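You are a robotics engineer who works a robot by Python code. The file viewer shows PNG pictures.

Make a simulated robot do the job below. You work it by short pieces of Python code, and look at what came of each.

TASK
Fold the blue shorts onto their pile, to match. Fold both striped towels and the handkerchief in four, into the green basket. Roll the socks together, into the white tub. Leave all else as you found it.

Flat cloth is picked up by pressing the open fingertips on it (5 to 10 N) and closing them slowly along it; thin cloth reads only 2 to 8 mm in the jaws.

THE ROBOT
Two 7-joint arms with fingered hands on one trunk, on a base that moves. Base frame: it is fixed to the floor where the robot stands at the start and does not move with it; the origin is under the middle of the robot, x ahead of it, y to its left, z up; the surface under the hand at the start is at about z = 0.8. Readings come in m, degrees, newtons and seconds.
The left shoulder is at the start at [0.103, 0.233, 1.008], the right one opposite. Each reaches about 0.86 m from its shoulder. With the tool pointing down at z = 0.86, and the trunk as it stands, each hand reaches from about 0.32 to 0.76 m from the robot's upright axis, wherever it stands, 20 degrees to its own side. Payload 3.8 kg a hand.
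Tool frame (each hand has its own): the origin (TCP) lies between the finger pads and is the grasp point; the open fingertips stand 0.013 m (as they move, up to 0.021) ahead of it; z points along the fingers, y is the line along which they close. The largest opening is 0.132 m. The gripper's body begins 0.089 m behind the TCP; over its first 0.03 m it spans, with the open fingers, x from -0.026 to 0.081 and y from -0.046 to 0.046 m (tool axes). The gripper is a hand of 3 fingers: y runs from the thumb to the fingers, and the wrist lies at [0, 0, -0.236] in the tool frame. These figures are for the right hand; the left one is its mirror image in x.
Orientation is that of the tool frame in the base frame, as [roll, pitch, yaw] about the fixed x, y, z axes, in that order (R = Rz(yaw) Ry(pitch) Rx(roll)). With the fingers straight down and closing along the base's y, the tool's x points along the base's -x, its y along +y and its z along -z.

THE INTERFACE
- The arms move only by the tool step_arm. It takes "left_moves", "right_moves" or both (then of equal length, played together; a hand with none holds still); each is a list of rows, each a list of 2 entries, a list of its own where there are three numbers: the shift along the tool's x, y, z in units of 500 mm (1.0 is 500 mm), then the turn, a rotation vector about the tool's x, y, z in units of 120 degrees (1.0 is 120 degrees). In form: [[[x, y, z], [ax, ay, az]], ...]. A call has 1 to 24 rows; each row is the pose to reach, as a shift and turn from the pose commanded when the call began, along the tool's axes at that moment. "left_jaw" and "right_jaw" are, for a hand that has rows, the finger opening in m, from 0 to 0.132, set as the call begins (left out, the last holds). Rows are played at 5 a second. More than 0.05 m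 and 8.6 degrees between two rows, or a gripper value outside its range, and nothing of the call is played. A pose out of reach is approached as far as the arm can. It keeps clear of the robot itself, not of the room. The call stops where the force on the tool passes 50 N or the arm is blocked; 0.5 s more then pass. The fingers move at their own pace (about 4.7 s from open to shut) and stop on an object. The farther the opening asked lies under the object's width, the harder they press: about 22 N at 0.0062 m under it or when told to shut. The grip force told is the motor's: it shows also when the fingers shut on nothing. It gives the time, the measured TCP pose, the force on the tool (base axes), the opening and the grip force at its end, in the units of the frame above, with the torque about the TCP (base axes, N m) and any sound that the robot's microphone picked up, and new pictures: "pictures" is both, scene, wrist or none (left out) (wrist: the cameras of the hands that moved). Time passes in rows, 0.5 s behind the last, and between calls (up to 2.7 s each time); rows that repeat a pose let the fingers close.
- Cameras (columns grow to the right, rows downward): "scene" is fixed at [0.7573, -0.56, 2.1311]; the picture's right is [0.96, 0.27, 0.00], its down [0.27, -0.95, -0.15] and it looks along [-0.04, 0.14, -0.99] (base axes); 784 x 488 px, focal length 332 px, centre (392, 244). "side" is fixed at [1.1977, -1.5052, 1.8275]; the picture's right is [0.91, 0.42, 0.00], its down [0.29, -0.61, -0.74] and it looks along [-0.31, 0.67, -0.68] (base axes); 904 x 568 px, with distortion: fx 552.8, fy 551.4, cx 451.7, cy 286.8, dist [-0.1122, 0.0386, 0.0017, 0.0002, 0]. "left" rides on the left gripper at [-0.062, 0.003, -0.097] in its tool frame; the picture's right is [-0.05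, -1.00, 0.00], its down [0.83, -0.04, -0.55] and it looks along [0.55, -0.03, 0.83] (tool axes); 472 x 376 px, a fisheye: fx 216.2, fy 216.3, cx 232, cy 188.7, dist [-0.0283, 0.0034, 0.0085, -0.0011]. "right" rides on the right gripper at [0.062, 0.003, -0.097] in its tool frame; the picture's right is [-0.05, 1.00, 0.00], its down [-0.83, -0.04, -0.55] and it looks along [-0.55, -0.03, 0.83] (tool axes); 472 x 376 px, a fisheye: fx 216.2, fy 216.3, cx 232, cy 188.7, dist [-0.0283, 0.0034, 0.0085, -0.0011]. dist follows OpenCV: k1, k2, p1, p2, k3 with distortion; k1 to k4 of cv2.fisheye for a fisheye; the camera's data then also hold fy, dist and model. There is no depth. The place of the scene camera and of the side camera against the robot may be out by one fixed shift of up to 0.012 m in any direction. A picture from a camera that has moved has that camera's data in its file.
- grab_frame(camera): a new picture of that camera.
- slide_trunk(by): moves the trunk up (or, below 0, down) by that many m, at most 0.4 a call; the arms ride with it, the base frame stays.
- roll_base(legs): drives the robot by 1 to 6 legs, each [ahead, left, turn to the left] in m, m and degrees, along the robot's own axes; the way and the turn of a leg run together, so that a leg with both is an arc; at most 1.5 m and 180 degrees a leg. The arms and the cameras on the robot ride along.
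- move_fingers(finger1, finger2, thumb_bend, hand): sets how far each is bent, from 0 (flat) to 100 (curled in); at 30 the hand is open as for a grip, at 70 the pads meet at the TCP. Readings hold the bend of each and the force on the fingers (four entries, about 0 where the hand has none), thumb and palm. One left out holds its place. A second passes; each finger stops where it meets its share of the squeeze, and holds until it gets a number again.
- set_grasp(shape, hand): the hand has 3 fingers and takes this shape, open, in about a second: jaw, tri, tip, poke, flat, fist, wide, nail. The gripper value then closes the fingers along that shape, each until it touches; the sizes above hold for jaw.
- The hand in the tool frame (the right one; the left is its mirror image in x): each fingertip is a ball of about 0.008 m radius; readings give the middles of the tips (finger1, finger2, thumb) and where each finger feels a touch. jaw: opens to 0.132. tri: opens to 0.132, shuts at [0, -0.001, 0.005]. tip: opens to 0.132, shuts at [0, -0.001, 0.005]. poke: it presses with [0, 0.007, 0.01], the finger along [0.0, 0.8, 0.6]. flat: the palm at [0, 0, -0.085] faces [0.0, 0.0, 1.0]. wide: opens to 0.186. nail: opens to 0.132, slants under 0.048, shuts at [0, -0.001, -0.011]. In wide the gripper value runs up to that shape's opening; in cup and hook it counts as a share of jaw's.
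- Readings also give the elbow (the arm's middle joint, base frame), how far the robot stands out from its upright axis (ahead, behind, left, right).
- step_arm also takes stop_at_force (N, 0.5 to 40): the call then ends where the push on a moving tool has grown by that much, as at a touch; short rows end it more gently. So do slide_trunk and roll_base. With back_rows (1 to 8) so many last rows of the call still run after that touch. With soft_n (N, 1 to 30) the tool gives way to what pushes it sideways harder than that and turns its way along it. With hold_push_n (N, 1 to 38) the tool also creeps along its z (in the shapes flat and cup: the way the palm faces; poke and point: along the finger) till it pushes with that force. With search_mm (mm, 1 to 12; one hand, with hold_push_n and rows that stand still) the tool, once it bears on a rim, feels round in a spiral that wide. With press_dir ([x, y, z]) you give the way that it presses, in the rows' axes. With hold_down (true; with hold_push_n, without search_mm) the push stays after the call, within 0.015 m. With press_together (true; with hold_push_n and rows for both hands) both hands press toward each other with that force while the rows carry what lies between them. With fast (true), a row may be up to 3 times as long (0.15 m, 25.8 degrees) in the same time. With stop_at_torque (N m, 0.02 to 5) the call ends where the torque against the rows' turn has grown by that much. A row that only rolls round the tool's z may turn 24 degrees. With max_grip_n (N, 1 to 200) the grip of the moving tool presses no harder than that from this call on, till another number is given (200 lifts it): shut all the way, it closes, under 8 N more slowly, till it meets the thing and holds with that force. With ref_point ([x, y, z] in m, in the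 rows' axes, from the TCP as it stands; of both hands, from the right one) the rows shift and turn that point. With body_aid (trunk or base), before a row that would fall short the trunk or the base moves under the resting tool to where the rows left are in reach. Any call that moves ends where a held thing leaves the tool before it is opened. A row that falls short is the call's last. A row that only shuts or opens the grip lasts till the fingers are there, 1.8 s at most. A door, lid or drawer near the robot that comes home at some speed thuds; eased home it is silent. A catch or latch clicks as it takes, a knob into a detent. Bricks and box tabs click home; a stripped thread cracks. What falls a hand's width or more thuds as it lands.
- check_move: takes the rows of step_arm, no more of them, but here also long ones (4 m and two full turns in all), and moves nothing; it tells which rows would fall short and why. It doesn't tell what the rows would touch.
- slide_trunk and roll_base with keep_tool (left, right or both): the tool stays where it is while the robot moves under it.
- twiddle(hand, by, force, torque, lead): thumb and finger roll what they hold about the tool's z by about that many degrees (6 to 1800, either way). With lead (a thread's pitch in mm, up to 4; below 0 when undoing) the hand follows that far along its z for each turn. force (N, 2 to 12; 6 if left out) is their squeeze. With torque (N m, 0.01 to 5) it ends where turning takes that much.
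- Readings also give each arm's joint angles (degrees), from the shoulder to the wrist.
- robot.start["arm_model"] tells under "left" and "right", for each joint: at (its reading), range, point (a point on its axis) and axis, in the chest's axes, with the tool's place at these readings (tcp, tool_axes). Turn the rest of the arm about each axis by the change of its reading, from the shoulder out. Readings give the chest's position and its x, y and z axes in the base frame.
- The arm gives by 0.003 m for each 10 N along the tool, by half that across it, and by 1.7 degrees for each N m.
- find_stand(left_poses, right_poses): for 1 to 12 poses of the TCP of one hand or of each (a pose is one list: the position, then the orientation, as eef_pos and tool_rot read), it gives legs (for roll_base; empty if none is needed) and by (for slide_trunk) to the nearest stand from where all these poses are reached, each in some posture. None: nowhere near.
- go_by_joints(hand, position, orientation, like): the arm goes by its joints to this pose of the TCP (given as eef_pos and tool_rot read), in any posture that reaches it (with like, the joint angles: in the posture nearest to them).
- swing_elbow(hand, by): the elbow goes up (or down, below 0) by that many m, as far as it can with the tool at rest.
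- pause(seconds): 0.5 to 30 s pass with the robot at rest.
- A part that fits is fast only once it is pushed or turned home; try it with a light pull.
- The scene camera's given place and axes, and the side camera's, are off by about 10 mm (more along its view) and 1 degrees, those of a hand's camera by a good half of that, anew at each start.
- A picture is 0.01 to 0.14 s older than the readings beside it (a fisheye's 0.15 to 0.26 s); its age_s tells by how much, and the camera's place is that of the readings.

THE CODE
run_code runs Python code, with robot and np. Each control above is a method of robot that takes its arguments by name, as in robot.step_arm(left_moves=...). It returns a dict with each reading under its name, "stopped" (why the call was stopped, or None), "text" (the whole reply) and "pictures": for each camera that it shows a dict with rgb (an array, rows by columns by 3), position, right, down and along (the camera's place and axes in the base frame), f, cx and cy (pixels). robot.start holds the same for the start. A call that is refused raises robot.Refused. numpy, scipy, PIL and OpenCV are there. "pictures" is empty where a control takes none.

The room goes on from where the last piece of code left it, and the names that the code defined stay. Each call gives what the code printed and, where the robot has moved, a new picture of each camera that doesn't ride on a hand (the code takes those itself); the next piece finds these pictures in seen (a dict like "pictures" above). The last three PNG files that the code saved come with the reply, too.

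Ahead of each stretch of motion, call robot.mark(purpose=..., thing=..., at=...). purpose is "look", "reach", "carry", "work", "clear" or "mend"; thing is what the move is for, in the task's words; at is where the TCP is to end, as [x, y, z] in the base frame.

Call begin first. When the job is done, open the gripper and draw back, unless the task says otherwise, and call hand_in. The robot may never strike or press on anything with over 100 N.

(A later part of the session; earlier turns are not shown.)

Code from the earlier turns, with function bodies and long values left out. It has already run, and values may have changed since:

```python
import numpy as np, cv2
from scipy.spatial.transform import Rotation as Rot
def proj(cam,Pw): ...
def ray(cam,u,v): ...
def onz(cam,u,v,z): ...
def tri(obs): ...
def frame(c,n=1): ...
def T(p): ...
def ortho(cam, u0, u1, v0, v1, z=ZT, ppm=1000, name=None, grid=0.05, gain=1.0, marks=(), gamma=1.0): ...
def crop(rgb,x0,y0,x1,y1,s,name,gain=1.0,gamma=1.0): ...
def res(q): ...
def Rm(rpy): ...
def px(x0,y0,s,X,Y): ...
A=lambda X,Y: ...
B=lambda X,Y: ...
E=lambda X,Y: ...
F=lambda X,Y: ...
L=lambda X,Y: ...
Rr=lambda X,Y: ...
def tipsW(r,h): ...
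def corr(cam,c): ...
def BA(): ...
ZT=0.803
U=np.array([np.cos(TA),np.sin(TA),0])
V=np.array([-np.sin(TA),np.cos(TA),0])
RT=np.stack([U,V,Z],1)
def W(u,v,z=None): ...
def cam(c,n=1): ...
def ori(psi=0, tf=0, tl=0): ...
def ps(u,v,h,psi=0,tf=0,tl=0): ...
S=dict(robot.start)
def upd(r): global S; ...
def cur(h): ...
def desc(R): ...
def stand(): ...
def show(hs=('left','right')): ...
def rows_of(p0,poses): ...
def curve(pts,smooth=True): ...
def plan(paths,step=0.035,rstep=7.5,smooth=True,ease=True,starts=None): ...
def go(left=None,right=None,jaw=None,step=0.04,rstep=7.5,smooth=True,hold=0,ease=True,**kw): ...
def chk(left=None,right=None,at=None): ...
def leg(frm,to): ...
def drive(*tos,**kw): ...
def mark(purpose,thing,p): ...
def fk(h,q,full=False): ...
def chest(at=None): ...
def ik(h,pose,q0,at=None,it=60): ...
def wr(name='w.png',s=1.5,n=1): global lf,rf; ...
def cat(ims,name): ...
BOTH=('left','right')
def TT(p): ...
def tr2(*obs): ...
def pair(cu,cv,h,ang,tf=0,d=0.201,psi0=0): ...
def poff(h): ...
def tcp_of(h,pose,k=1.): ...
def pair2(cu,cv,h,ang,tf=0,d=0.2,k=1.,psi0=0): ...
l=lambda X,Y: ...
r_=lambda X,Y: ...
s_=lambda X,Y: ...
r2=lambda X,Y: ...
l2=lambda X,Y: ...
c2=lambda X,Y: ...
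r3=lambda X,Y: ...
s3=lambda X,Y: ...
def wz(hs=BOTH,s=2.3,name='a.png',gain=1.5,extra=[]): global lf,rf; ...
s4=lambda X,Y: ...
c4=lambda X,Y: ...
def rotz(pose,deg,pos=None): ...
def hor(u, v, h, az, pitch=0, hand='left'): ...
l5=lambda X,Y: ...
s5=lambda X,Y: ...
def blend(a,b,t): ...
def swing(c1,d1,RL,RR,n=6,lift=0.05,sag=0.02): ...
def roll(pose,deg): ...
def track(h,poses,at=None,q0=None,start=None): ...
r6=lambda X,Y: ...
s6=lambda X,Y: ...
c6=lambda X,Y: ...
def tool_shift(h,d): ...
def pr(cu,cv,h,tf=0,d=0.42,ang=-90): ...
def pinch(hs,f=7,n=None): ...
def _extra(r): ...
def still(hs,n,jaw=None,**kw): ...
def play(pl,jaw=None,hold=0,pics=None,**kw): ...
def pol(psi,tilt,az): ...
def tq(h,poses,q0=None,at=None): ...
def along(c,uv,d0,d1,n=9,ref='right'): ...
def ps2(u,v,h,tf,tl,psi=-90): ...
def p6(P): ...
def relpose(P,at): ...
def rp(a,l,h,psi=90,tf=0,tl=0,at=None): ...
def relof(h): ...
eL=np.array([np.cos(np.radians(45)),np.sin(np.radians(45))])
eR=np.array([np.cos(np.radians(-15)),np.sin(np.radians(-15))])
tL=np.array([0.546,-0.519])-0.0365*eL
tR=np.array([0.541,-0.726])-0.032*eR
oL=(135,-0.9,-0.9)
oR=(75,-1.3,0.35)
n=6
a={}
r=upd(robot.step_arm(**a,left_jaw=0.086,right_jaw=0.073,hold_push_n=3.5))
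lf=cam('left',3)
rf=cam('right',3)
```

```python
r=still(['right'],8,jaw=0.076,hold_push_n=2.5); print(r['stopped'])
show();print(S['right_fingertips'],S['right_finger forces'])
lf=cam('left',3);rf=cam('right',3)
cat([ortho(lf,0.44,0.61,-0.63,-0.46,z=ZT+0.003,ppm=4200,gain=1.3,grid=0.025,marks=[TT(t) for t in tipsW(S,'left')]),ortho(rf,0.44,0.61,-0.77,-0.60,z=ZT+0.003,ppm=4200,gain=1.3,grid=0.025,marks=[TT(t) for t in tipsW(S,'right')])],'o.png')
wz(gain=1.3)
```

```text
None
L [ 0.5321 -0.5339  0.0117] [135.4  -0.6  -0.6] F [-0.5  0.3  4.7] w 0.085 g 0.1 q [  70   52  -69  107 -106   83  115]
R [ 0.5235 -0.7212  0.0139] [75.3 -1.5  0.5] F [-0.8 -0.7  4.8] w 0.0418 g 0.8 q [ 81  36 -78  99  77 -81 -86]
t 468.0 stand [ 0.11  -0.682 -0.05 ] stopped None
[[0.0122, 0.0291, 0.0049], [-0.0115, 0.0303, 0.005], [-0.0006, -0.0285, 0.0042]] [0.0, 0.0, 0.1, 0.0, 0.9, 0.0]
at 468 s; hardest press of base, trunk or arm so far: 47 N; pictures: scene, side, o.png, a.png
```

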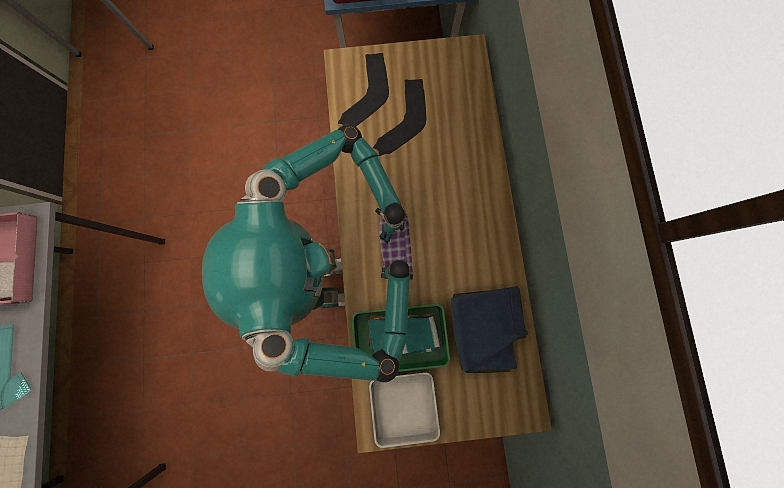

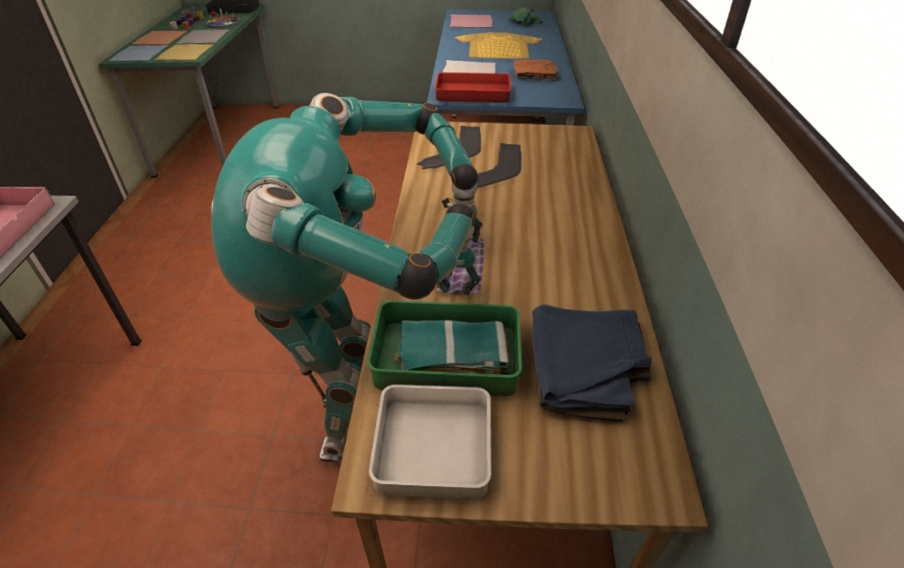

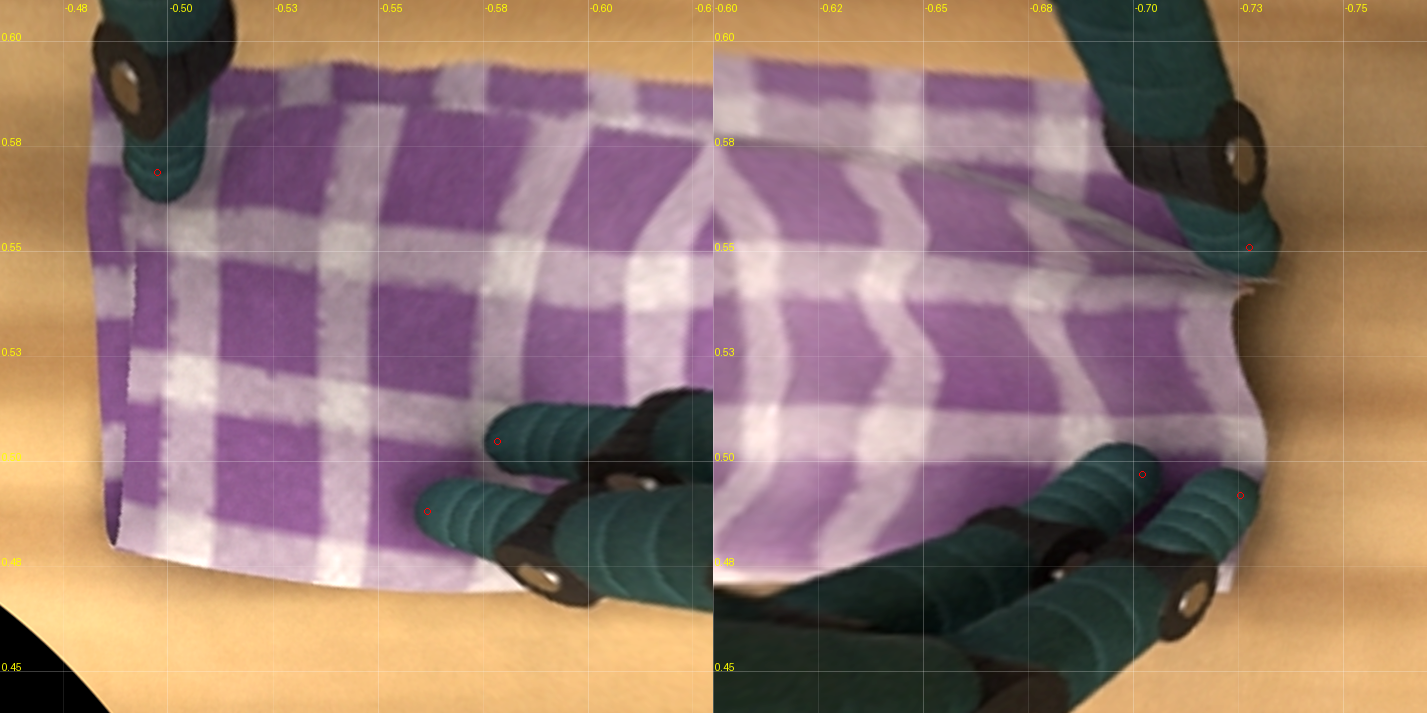

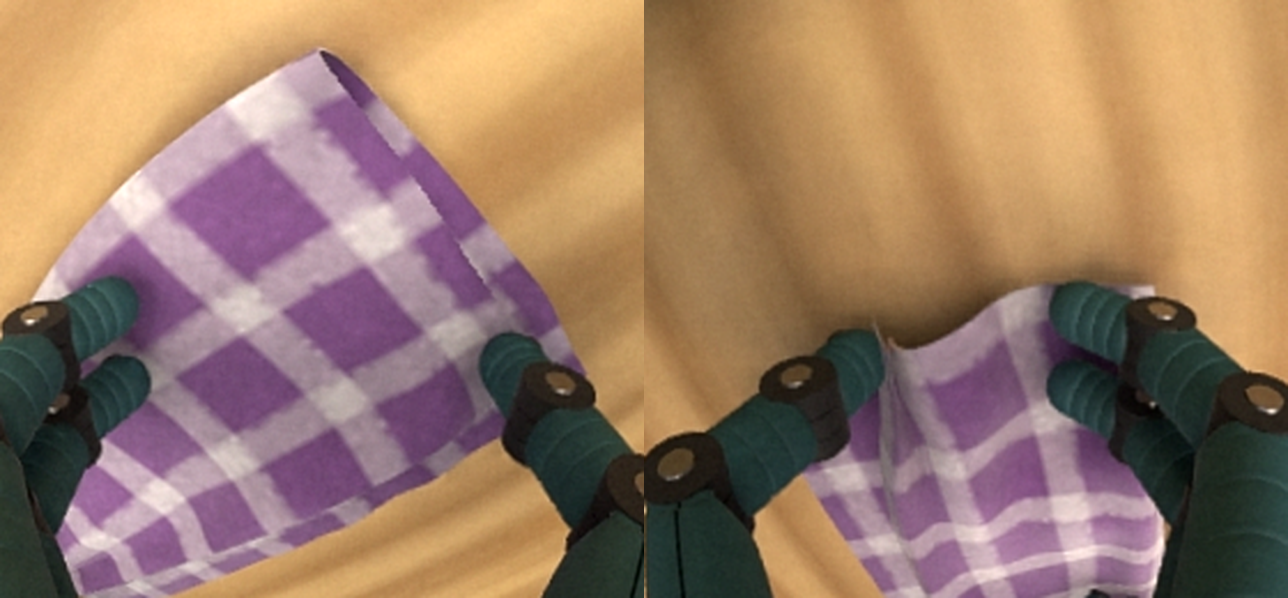

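```python
mark('clear','handkerchief',ps(0.54,-0.73,0.07))
go(left=[ps(0.5325,-0.5335,0.03,135),ps(0.545,-0.50,0.085,120)],right=[ps(0.525,-0.722,0.03,75),ps(0.535,-0.73,0.075,80)],step=0.02)
show()
lf=cam('left',3);rf=cam('right',3);sc=cam('scene',3)
cat([ortho(lf,0.44,0.63,-0.77,-0.46,z=ZT+0.003,ppm=2500,gain=1.3,grid=0.025),ortho(rf,0.44,0.63,-0.77,-0.46,z=ZT+0.003,ppm=2500,gain=1.3,grid=0.025)],'o.png')
wz(gain=1.3)
```

```text
L [ 0.545  -0.4987  0.0825] [119.8  -0.6  -0.5] F [-0.5  0.2 -0.4] w 0.085 g 0.0 q [ 75  60 -65 110 -97  88  95]
R [ 0.5351 -0.7297  0.0735] [79.6  0.2  0.1] F [ 0.6 -0.2  0.1] w 0.0745 g 0.0 q [ 86  40 -74 103  81 -86 -89]
t 469.6 stand [ 0.11  -0.682 -0.05 ] stopped None
at 470 s; hardest press of base, trunk or arm so far: 47 N; pictures: scene, side, o.png, a.png
```

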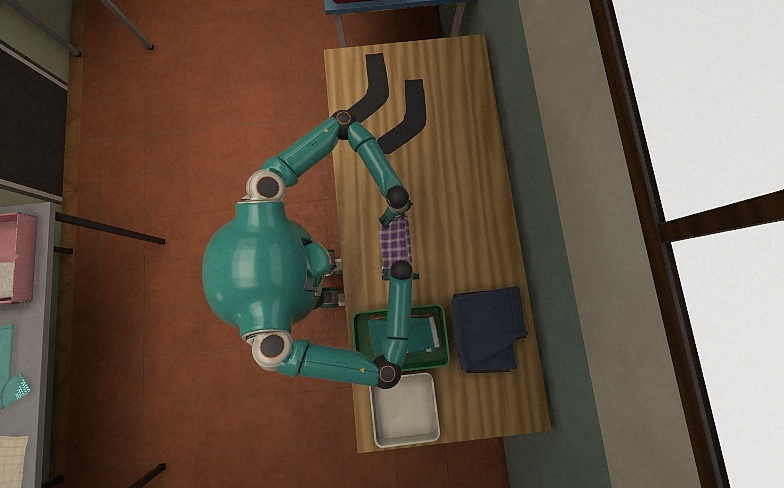

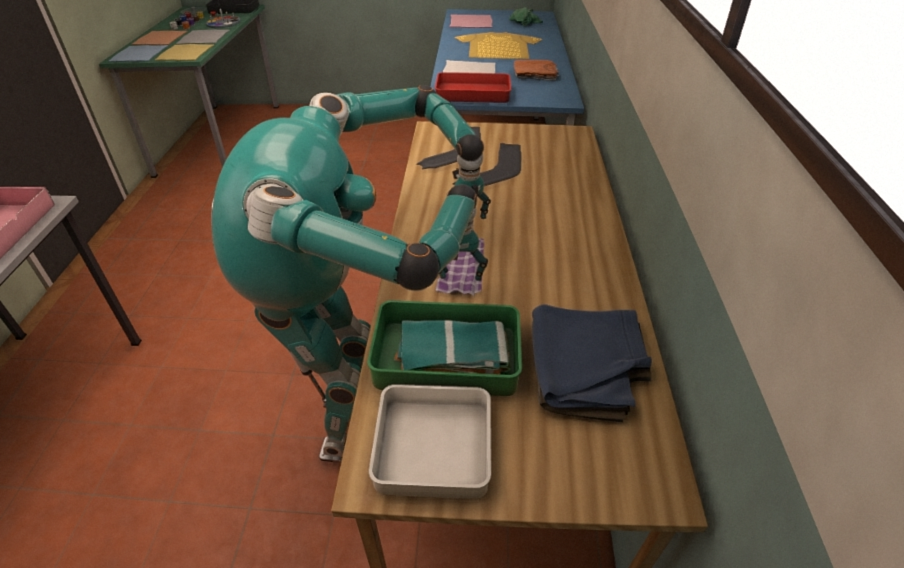

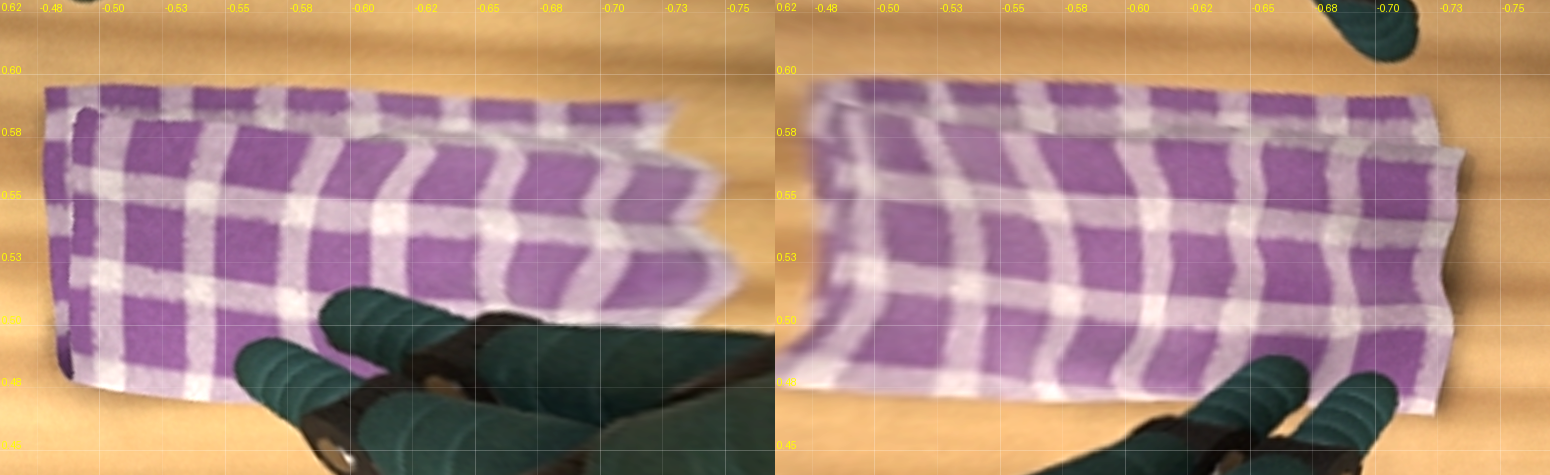

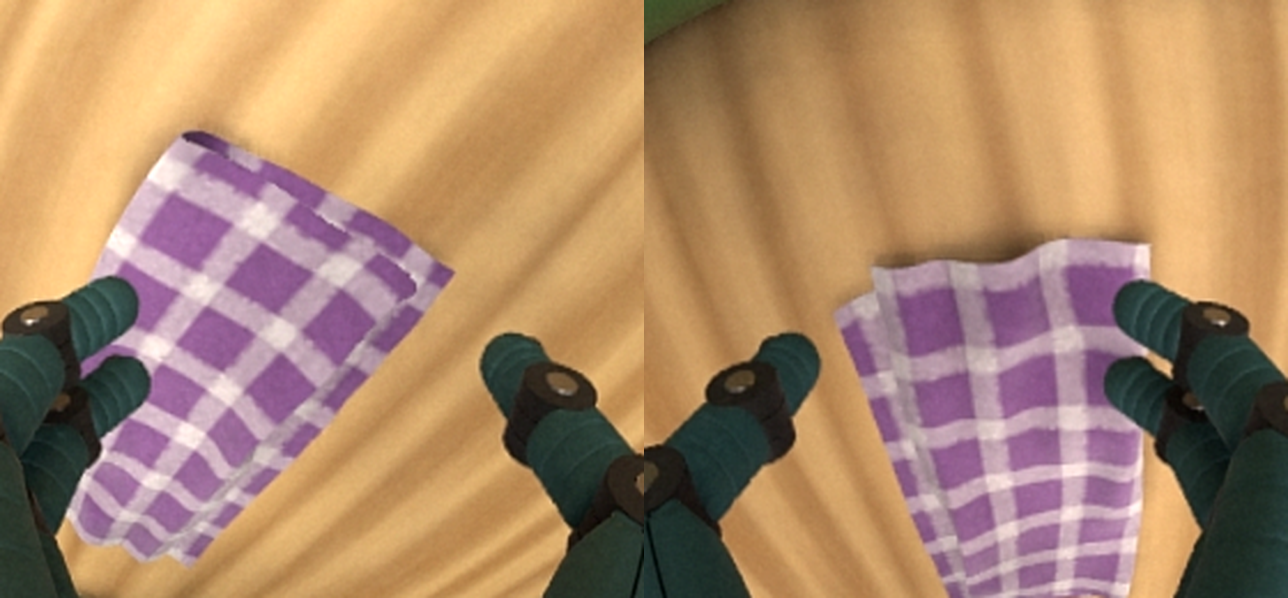

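```python
for tilt,d in ((0,0.075),(5,0.075),(8,0.075),(12,0.075),(8,0.085)):
    L_=[ps(0.60,-0.54,0.09,50,-tilt/2),ps(0.528+d/2+0.01,-0.606,0.06,0,-tilt),ps(0.528+d/2,-0.606,0.016,0,-tilt)]
    R_=[ps(0.49,-0.68,0.08,40,tilt/2),ps(0.528-d/2-0.01,-0.606,0.06,0,tilt),ps(0.528-d/2,-0.606,0.016,0,tilt)]
    print(tilt,d,robot.check_move(left_moves=rows_of(cur('left'),L_),right_moves=rows_of(cur('right'),R_))['text'].split('\nleft fingertips')[0][:600])
track('left',L_);track('right',R_);
```

```text
0 0.075 every row is in reach
5 0.075 every row is in reach
8 0.075 every row is in reach
12 0.075 every row is in reach
8 0.085 every row is in reach
l [ 0.6  -0.54  0.09] [50. -4. -0.] [ 82  48 -68  90 -93  90  19] el [ 0.44 -0.3   0.34] OK
l [ 0.581 -0.606  0.06 ] [-0. -8.  0.] [ 83  38 -71  85 -93  89 -27] el [ 0.46 -0.35  0.32] OK
l [ 0.571 -0.606  0.016] [-0. -8.  0.] [ 80  36 -73  85 -96  86 -26] el [ 0.45 -0.35  0.3 ] OK
r [ 0.49 -0.68  0.08] [40.  4.  0.] [ 86  33 -73 110  76 -90 -36] el [ 0.46 -0.98  0.32] OK
r [ 0.476 -0.606  0.06 ] [-0.  8. -0.] [ 85  18 -74 102  67 -93   9] el [ 0.46 -0.9   0.29] OK
r [ 0.486 -0.606  0.016] [-0.  8. -0.] [ 81  17 -77  98  63 -89   6] el [ 0.45 -0.9   0.27] OK
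at 470 s; hardest press of base, trunk or arm so far: 47 N; pictures: scene, side
```

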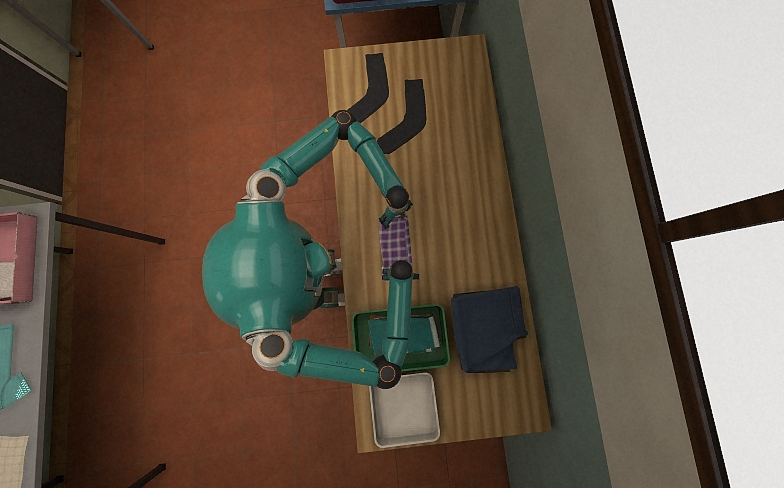

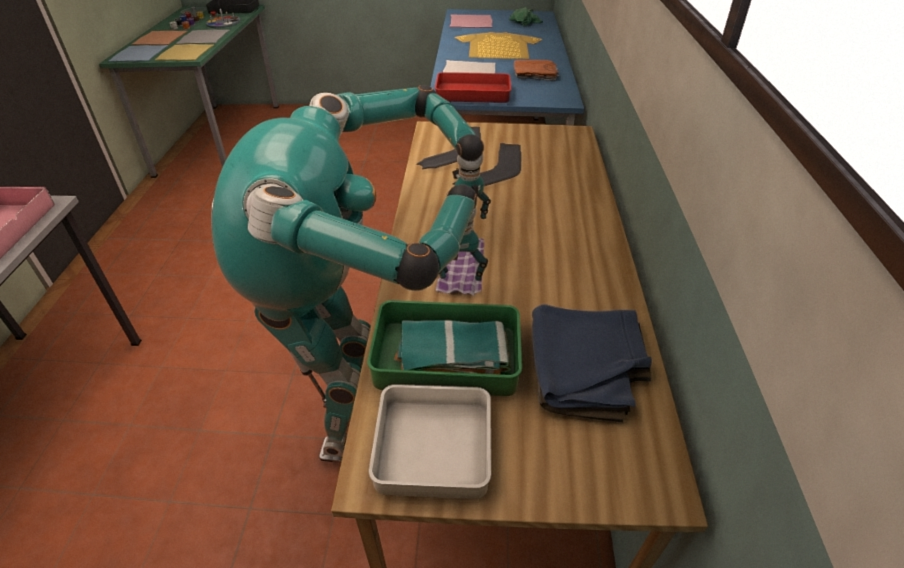

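```python
for tilt,d in ((0,0.0),(0,0.03),(0,0.05),(0,0.064),(6,0.04),(6,0.05),(6,0.064)):
    L_=[ps(0.60,-0.54,0.09,50,-tilt/2),ps(0.528+d/2+0.01,-0.606,0.06,0,-tilt),ps(0.528+d/2,-0.606,0.016,0,-tilt)]
    R_=[ps(0.49,-0.68,0.08,40,tilt/2),ps(0.528-d/2-0.01,-0.606,0.06,0,tilt),ps(0.528-d/2,-0.606,0.016,0,tilt)]
    print(tilt,d,robot.check_move(left_moves=rows_of(cur('left'),L_),right_moves=rows_of(cur('right'),R_))['text'].split('\nleft fingertips')[0][:600])
```

```text
0 0.0 every row is in reach
0 0.03 left hand would fall short: row 2 (row 2: the arm would meet the other arm; short by 0.026 m and 15.0 degrees; another posture of the arm reaches the last pose; with body_aid the robot looks for a place from which the rows are in reach)
right hand would fall short: row 2 (row 2: the arm would meet the other arm; short by 0.019 m and 10.0 degrees; another posture of the arm reaches the last pose; with body_aid the robot looks for a place from which the rows are in reach)
0 0.05 left hand would fall short: row 2, 3 (row 2: the arm would meet the other arm; short by 0.013 m and 8.0 degrees; another posture of the arm reaches the last pose; with body_aid the robot looks for a place from which the rows are in reach)
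right hand would fall short: row 2, 3 (row 2: the arm would meet the other arm; short by 0.006 m and 3.0 degrees; another posture of the arm reaches the last pose; with body_aid the robot looks for a place from which the rows are in reach)
0 0.064 left hand would fall short: row 3 (row 3: the arm would meet the other arm; short by 0.038 m and 0.0 degrees; another posture of the arm reaches the last pose; with body_aid the robot looks for a place from which the rows are in reach)
right hand would fall short: row 3 (row 3: the arm would meet the other arm; short by 0.034 m and 0.0 degrees; another posture of the arm reaches the last pose; with body_aid the robot looks for a place from which the rows are in reach)
6 0.04 every row is in reach
6 0.05 every row is in reach
6 0.064 every row is in reach
at 470 s; hardest press of base, trunk or arm so far: 47 N; pictures: scene, side
```

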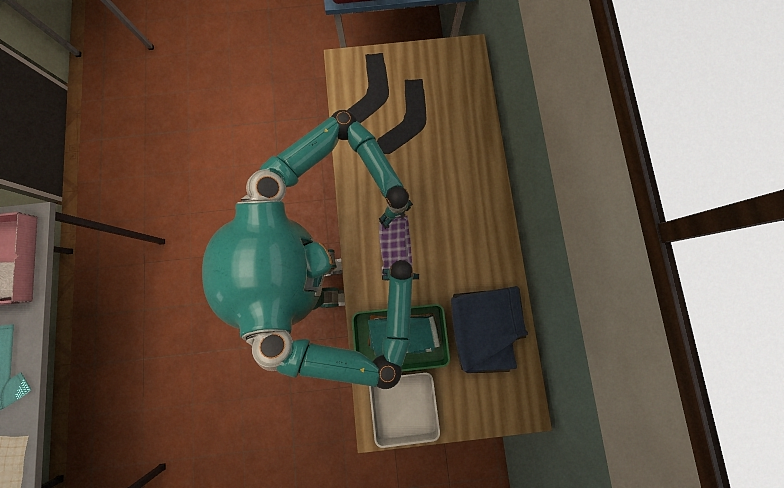

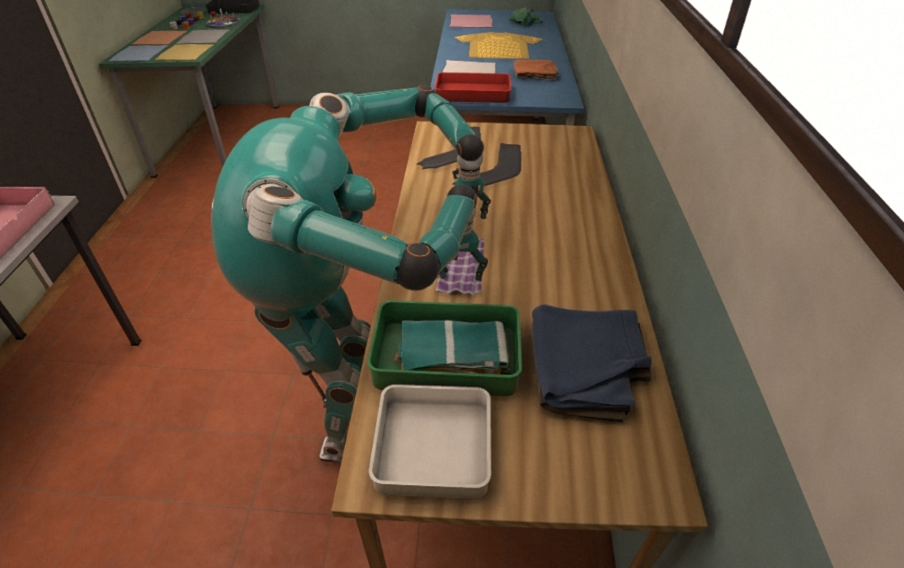

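```python
vm=-0.6055
L_=[ps(0.59,-0.53,0.085,55,-3),ps(0.585,-0.588,0.065,5,-5,1),ps(0.562,vm,0.04,0,-5,1.5),ps(0.5605,vm,0.024,0,-5,1.5)]
R_=[ps(0.485,-0.70,0.075,35,3),ps(0.47,-0.628,0.06,2,5,1),ps(0.489,vm,0.04,0,5,1.5),ps(0.4915,vm,0.026,0,5,1.5)]
t=robot.check_move(left_moves=rows_of(cur('left'),L_),right_moves=rows_of(cur('right'),R_))['text'];print(t[:200])
if t.startswith('every'):
    mark('reach','handkerchief',ps(0.4915,vm,0.015))
    go(left=L_,right=R_,jaw=0.056,step=0.025,rstep=8)
    show()
    lf=cam('left',3);rf=cam('right',3)
    mk=[TT(t) for h in BOTH for t in tipsW(S,h)]
    cat([ortho(lf,0.44,0.63,-0.75,-0.46,z=ZT+0.003,ppm=2500,gain=1.3,grid=0.025,marks=mk),ortho(rf,0.44,0.63,-0.75,-0.46,z=ZT+0.003,ppm=2500,gain=1.3,grid=0.025,marks=mk)],'o.png')
    wz(gain=1.3)
```

```text
every row is in reach
left fingertips at the last pose, as now bent (base frame): [[0.736, -0.306, 0.822], [0.714, -0.315, 0.824], [0.763, -0.406, 0.822]]
right fingertips at the last pose, as now ben
L [ 0.5608 -0.6063  0.0236] [ 0.2 -4.8  1.6] F [-0.5  0.1 -0.2] w 0.0554 g 0.0 q [ 80  38 -74  91 -99  86 -21]
R [ 0.492  -0.6062  0.025 ] [0.3 4.8 1.3] F [ 0.7 -0.5 -0.3] w 0.0561 g 0.1 q [ 82  18 -74  96  66 -88   2]
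t 473.6 stand [ 0.11  -0.682 -0.05 ] stopped None
at 474 s; hardest press of base, trunk or arm so far: 47 N; pictures: scene, side, o.png, a.png
```

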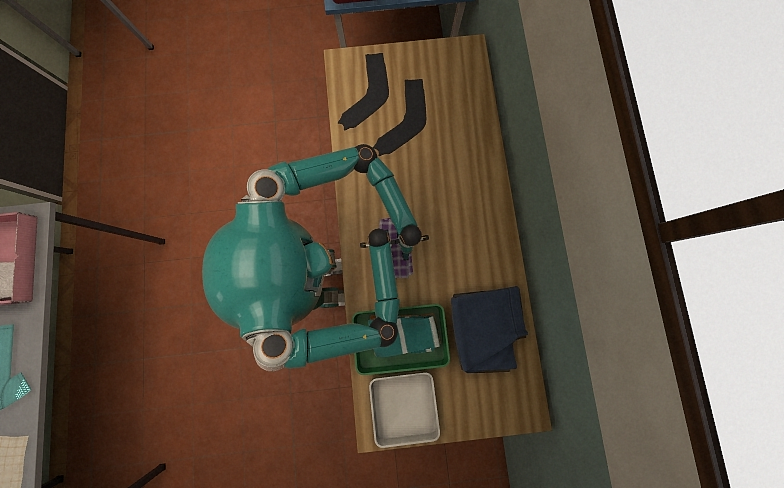

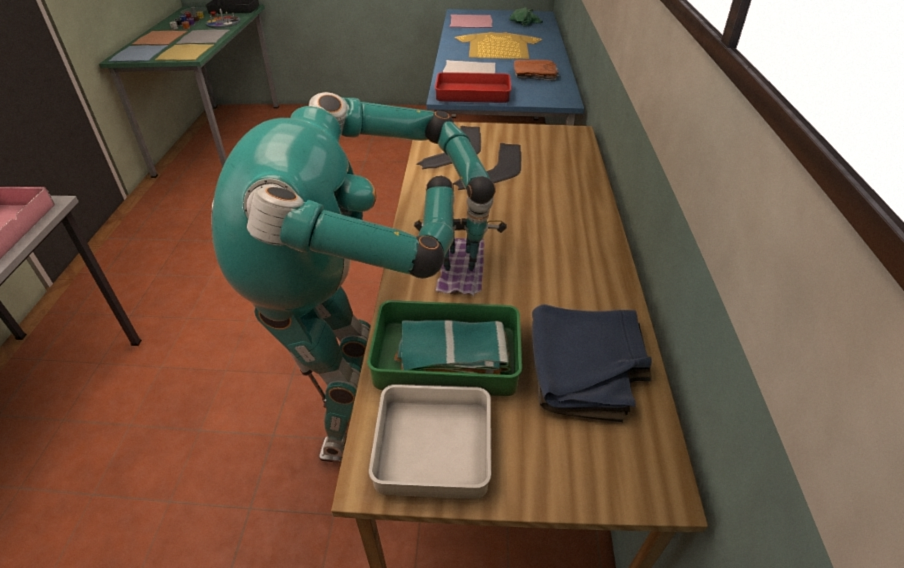

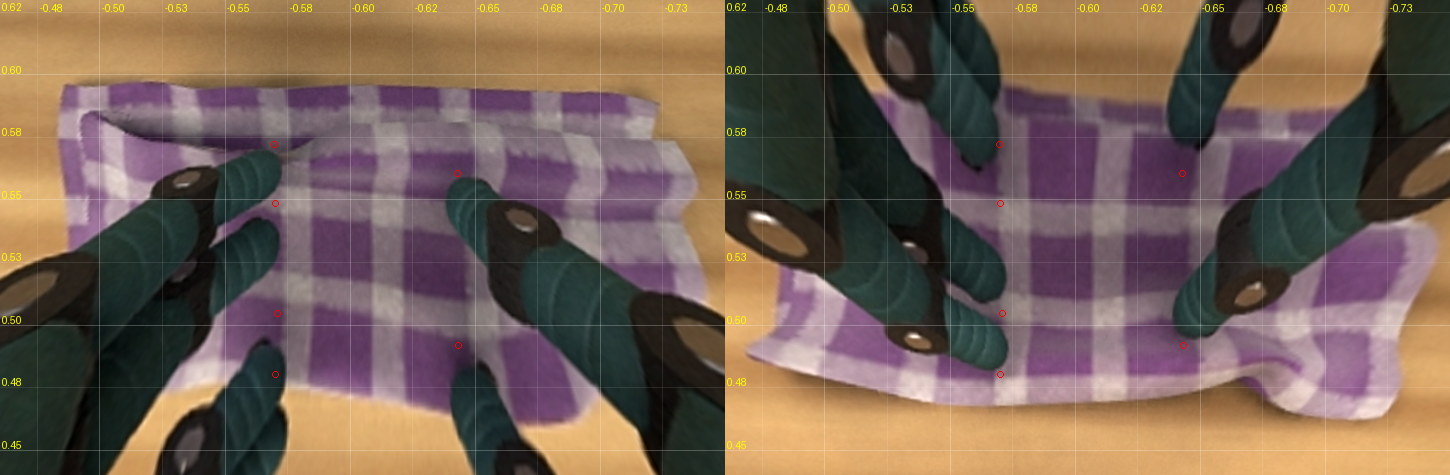

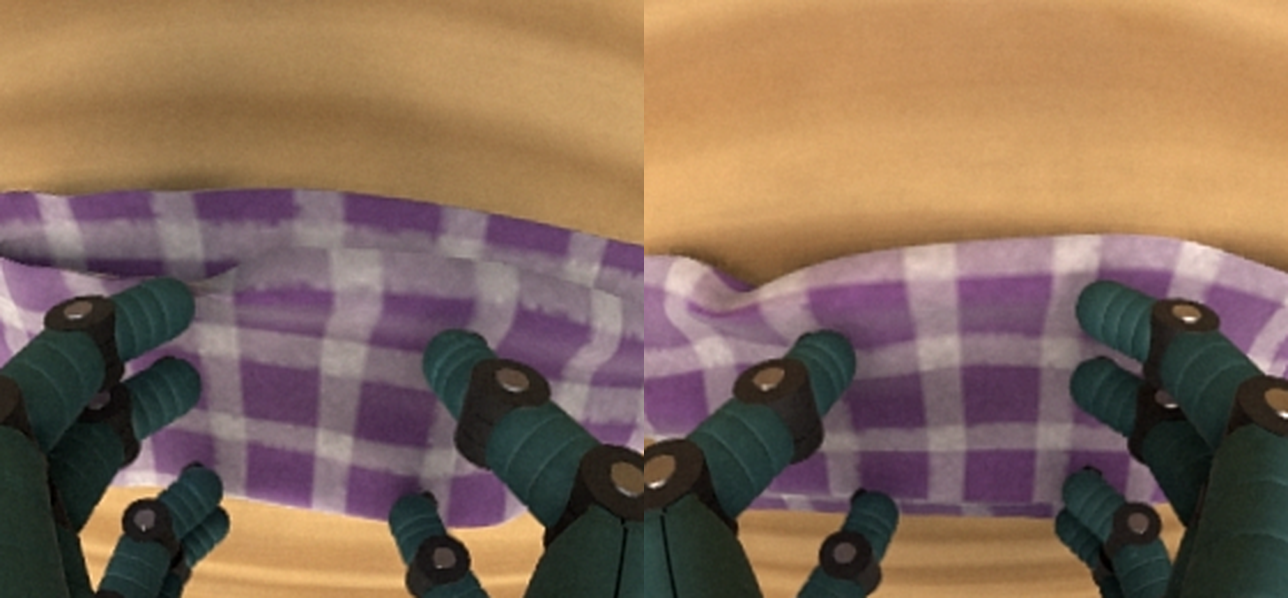

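```python
go(left=ps(0.557,vm,0.018,0,-5,1.5),right=ps(0.491,vm,0.021,0,5,1.5),step=0.01)
ok=pinch(BOTH,f=6.5)
sd=cam('side',3)
wz(gain=1.3,s=2,extra=[crop(sd['rgb'],425,225,505,305,5,'a.png',gain=1.3)])
```

```text
L [ 0.5565 -0.6057  0.0119] [ 0.2 -5.   1.3] F [-0.7  0.7  7.9] w 0.0561 g 0.0 q [  79   38  -74   91 -100   85  -21]
R [ 0.4909 -0.605   0.0145] [-0.2  5.4  1.6] F [ 0.8 -0.5  9.3] w 0.0561 g 0.0 q [ 80  18 -75  95  65 -87   3]
t 475.6 stand [ 0.11  -0.682 -0.05 ] stopped None
L [ 0.5559 -0.6064  0.0122] [ 0.2 -4.9  1.2] F [-0.9  0.1  5.4] w 0.0 g 21.6 q [  79   38  -74   91 -100   85  -21]
R [ 0.4913 -0.6047  0.015 ] [-0.2  5.5  1.8] F [ 0.3 -1.9  9.5] w 0.0 g 21.8 q [ 80  18 -75  96  64 -87   3]
t 482.8 stand [ 0.11  -0.682 -0.05 ] stopped None
[[-0.0119, 0.0025, 0.0041], [0.012, 0.0018, 0.0059], [-0.0001, -0.0131, 0.0043]]
[[0.012, 0.0041, 0.0053], [-0.0119, 0.0032, 0.0063], [0.0001, -0.0143, 0.0037]]
at 483 s; hardest press of base, trunk or arm so far: 47 N; pictures: scene, side, a.png
```

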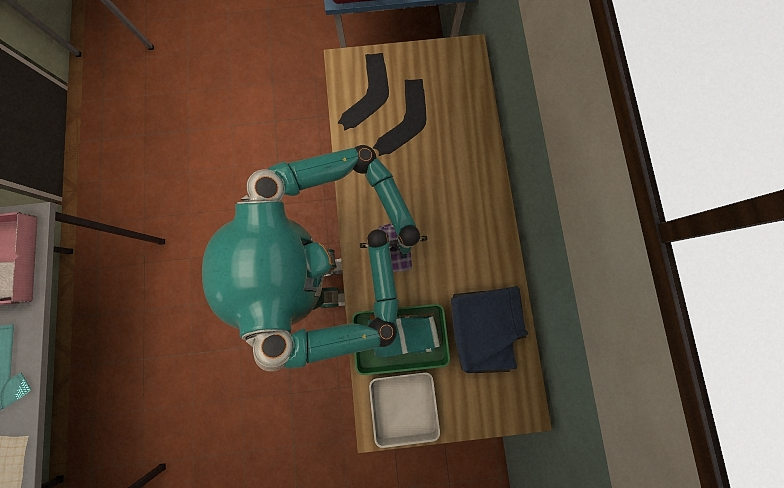

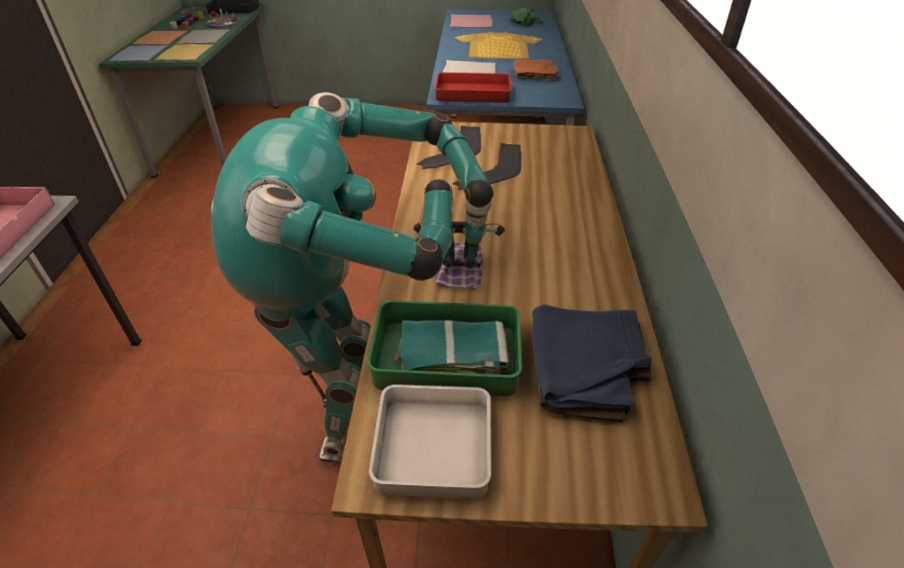

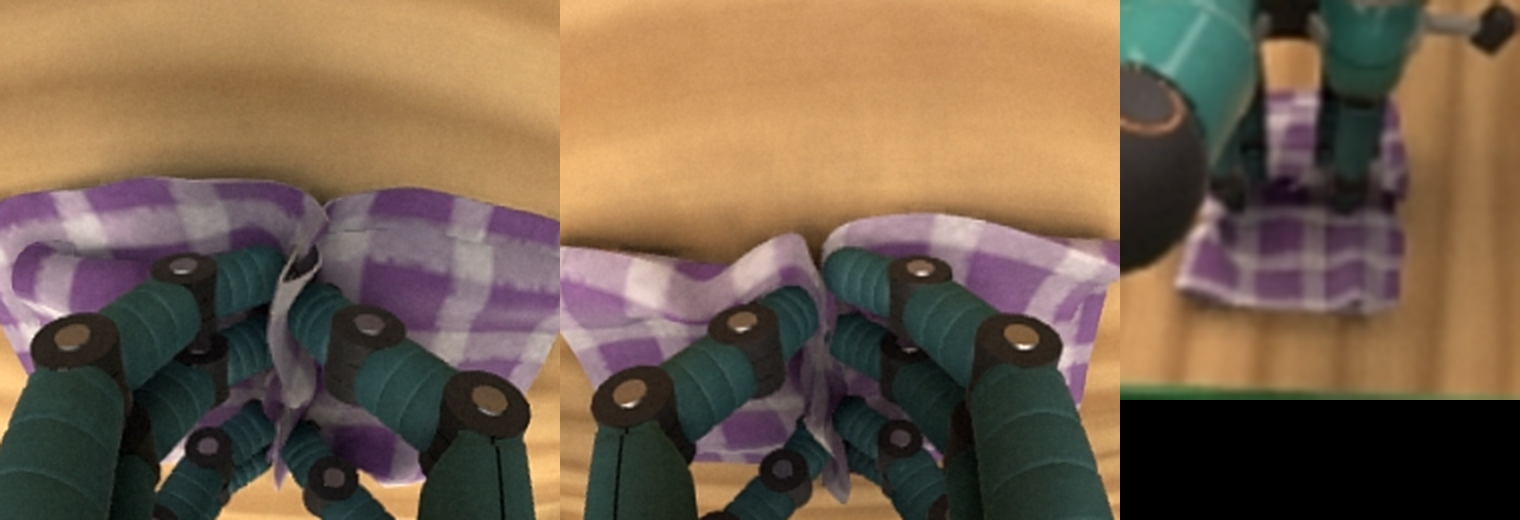

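```python
L0,R0_=ps(0.5555,-0.6055,0.0125,0,-5,1.5),ps(0.4917,-0.6055,0.015,0,5,1.5)
c0=(L0[0]+R0_[0])/2
def pairP(u,v,h,a=0,tf=0):
    M=RT@Rot.from_rotvec(np.radians([0,-tf,0])).as_matrix()@RT.T@Rot.from_euler('z',a,degrees=True).as_matrix(); c=W(u,v,ZT+h)
    return (c+M@(L0[0]-c0),M@L0[1]),(c+M@(R0_[0]-c0),M@R0_[1])
wps=[(0.5236,-0.6055,0.06,0,0),(0.526,-0.61,0.125,5,0),(0.545,-0.635,0.18,35,1),(0.575,-0.665,0.205,65,3),(0.60,-0.69,0.21,90,5)]
PP=[pairP(*w) for w in wps];Lp=[p[0] for p in PP];Rp=[p[1] for p in PP]
t=robot.check_move(left_moves=rows_of(cur('left'),Lp),right_moves=rows_of(cur('right'),Rp))['text'];print(t[:300])
pl=plan({'left':Lp,'right':Rp},0.022,6)
print(np.round([np.linalg.norm(a[0]-b[0]) for a,b in zip(pl['left'],pl['right'])],4))
if t.startswith('every'):
    mark('carry','handkerchief',W(0.52,-0.95,ZT+0.07))
    play(pl); show()
    sd=cam('side')
    wz(gain=1.3,s=2,extra=[crop(sd['rgb'],440,190,540,300,5,'a.png',gain=1.3)])
```

```text
every row is in reach
left fingertips at the last pose, as now bent (base frame): [[0.793, -0.381, 1.003], [0.803, -0.403, 1.003], [0.812, -0.387, 1.005]]
right fingertips at the last pose, as now bent (base frame): [[0.825, -0.463, 1.004], [0.817, -0.44, 1.005], [0.837, -0.445, 1.007]]
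[0.0644 0.064  0.0638 0.0638 0.0638 0.0638 0.0634 0.063  0.0629 0.0633
 0.0639 0.064  0.0639 0.0638 0.0638 0.0638 0.0639 0.0641 0.0641 0.064
 0.0638]
L [ 0.6006 -0.659   0.2055] [89.5  3.2 -4.8] F [-0.8 -2.8 -0.6] w 0.0 g 21.9 q [ 96  39 -64  90 -90  93  71]
R [ 0.6   -0.721  0.208] [90.3  3.   4.9] F [0.7 3.1 0. ] w 0.0 g 21.6 q [  92   40  -58   92   88  -97 -110]
t 487.4 stand [ 0.11  -0.682 -0.05 ] stopped None
at 488 s; hardest press of base, trunk or arm so far: 47 N; pictures: scene, side, a.png
```

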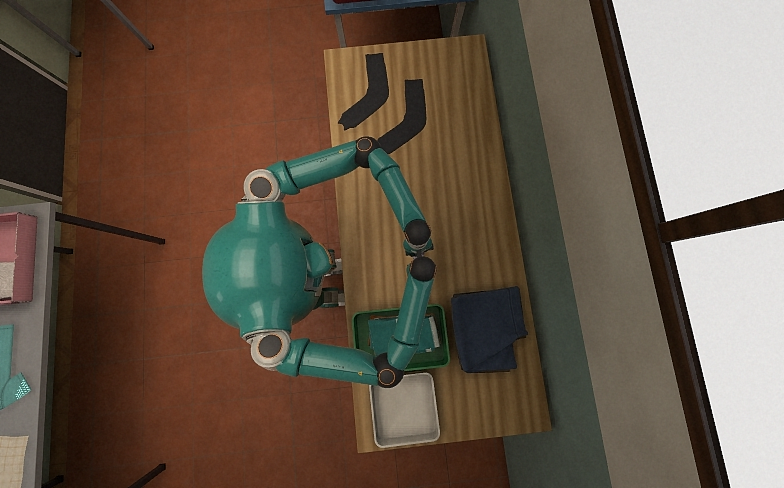

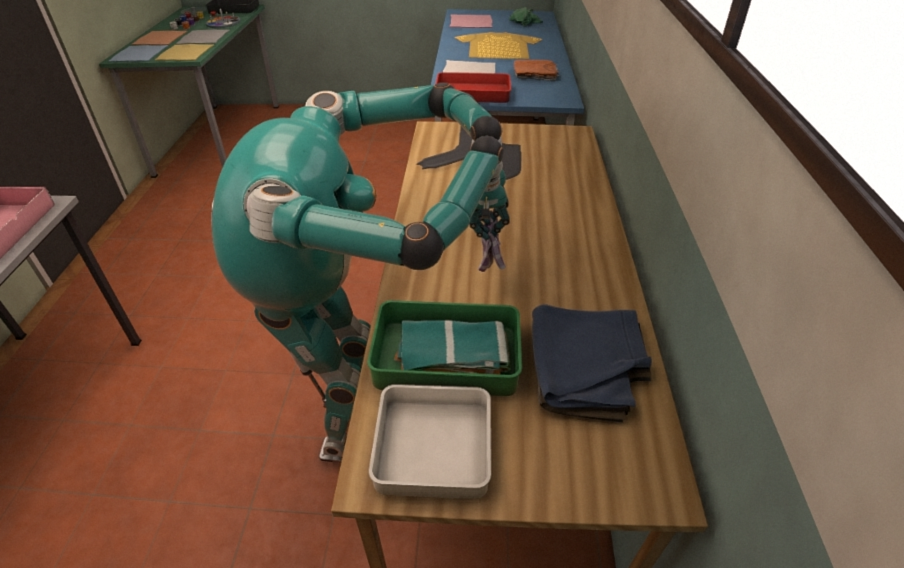

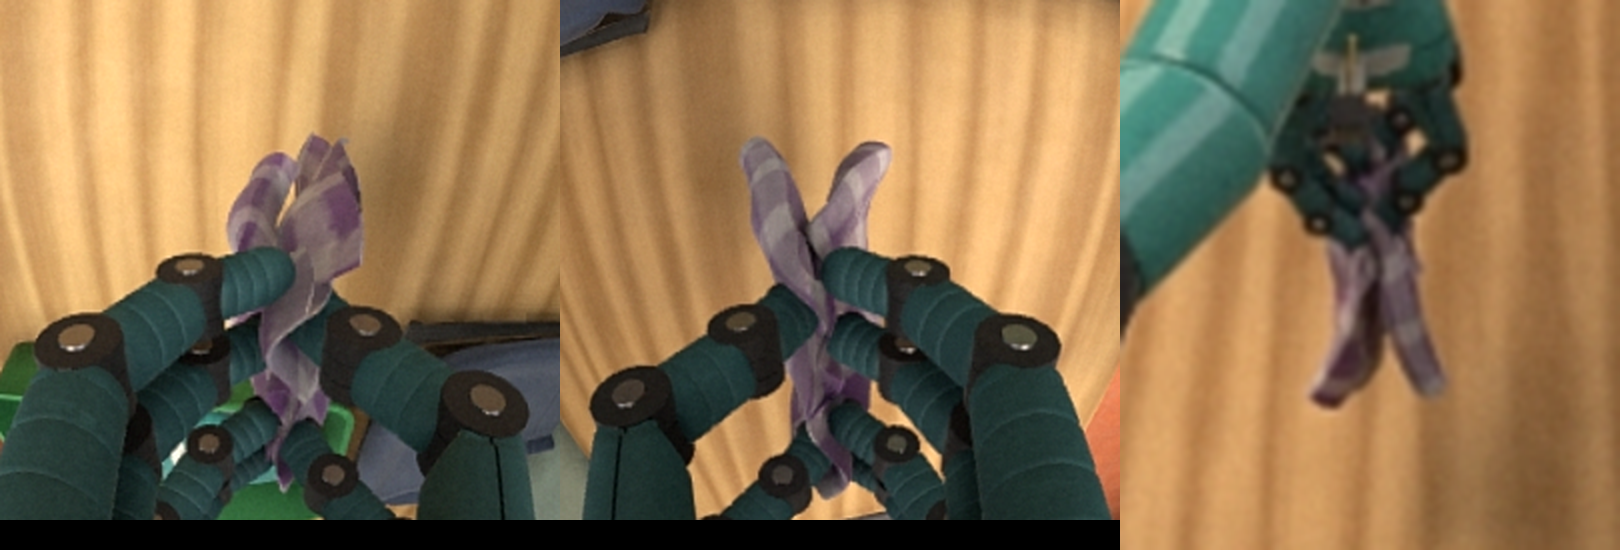

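```python
L0=ps(0.554,-0.6055,0.0125,0,-5,1.5);R0_=ps(0.4932,-0.6055,0.015,0,5,1.5)
mark('carry','handkerchief',W(0.53,-0.958,ZT+0.07))
drive((0.112,-0.93,0))
show()
wps=[(0.52,-0.95,0.20,90,0),(0.43,-0.958,0.175,90,-6)]
PP=[pairP(*w) for w in wps];Lp=[p[0] for p in PP];Rp=[p[1] for p in PP]
lf0=cam('left');rf0=cam('right')
t=robot.check_move(left_moves=rows_of(cur('left'),Lp),right_moves=rows_of(cur('right'),Rp))['text'];print(t[:300])
if t.startswith('every'):
    go(left=Lp,right=Rp,step=0.025); show()
sd=cam('side');wr()
crop(sd['rgb'],360,240,540,400,5,'a.png',gain=1.3);
```

```text
L [ 0.6019 -0.9095  0.2054] [89.5  3.3 -4.7] F [-0.6 -3.2 -0.7] w 0.0 g 22.0 q [ 96  39 -64  90 -90  93  71]
R [ 0.6021 -0.9717  0.2084] [90.3  3.1  5. ] F [0.7 3.3 0.4] w 0.0 g 22.0 q [  92   40  -58   91   87  -97 -110]
t 490.4 stand [ 0.116 -0.932 -0.15 ] stopped None
every row is in reach
left fingertips at the last pose, as now bent (base frame): [[0.733, -0.694, 0.972], [0.743, -0.716, 0.972], [0.75, -0.7, 0.972]]
right fingertips at the last pose, as now bent (base frame): [[0.763, -0.772, 0.974], [0.755, -0.75, 0.974], [0.774, -0.755, 0.973]]
L [ 0.4294 -0.9262  0.1732] [90.1 -7.5 -4.9] F [-0.4 -0.6 -0.5] w 0.0 g 21.8 q [ 91  39 -64 117 -83  92  97]
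R [ 0.43   -0.9867  0.1767] [89.8 -7.4  5. ] F [ 0.6  0.4 -0.2] w 0.0 g 21.3 q [ 83  45 -55 123  97 -98 -86]
t 493.1 stand [ 0.116 -0.932 -0.15 ] stopped None
at 494 s; hardest press of base, trunk or arm so far: 47 N; pictures: scene, side, w.png, a.png
```

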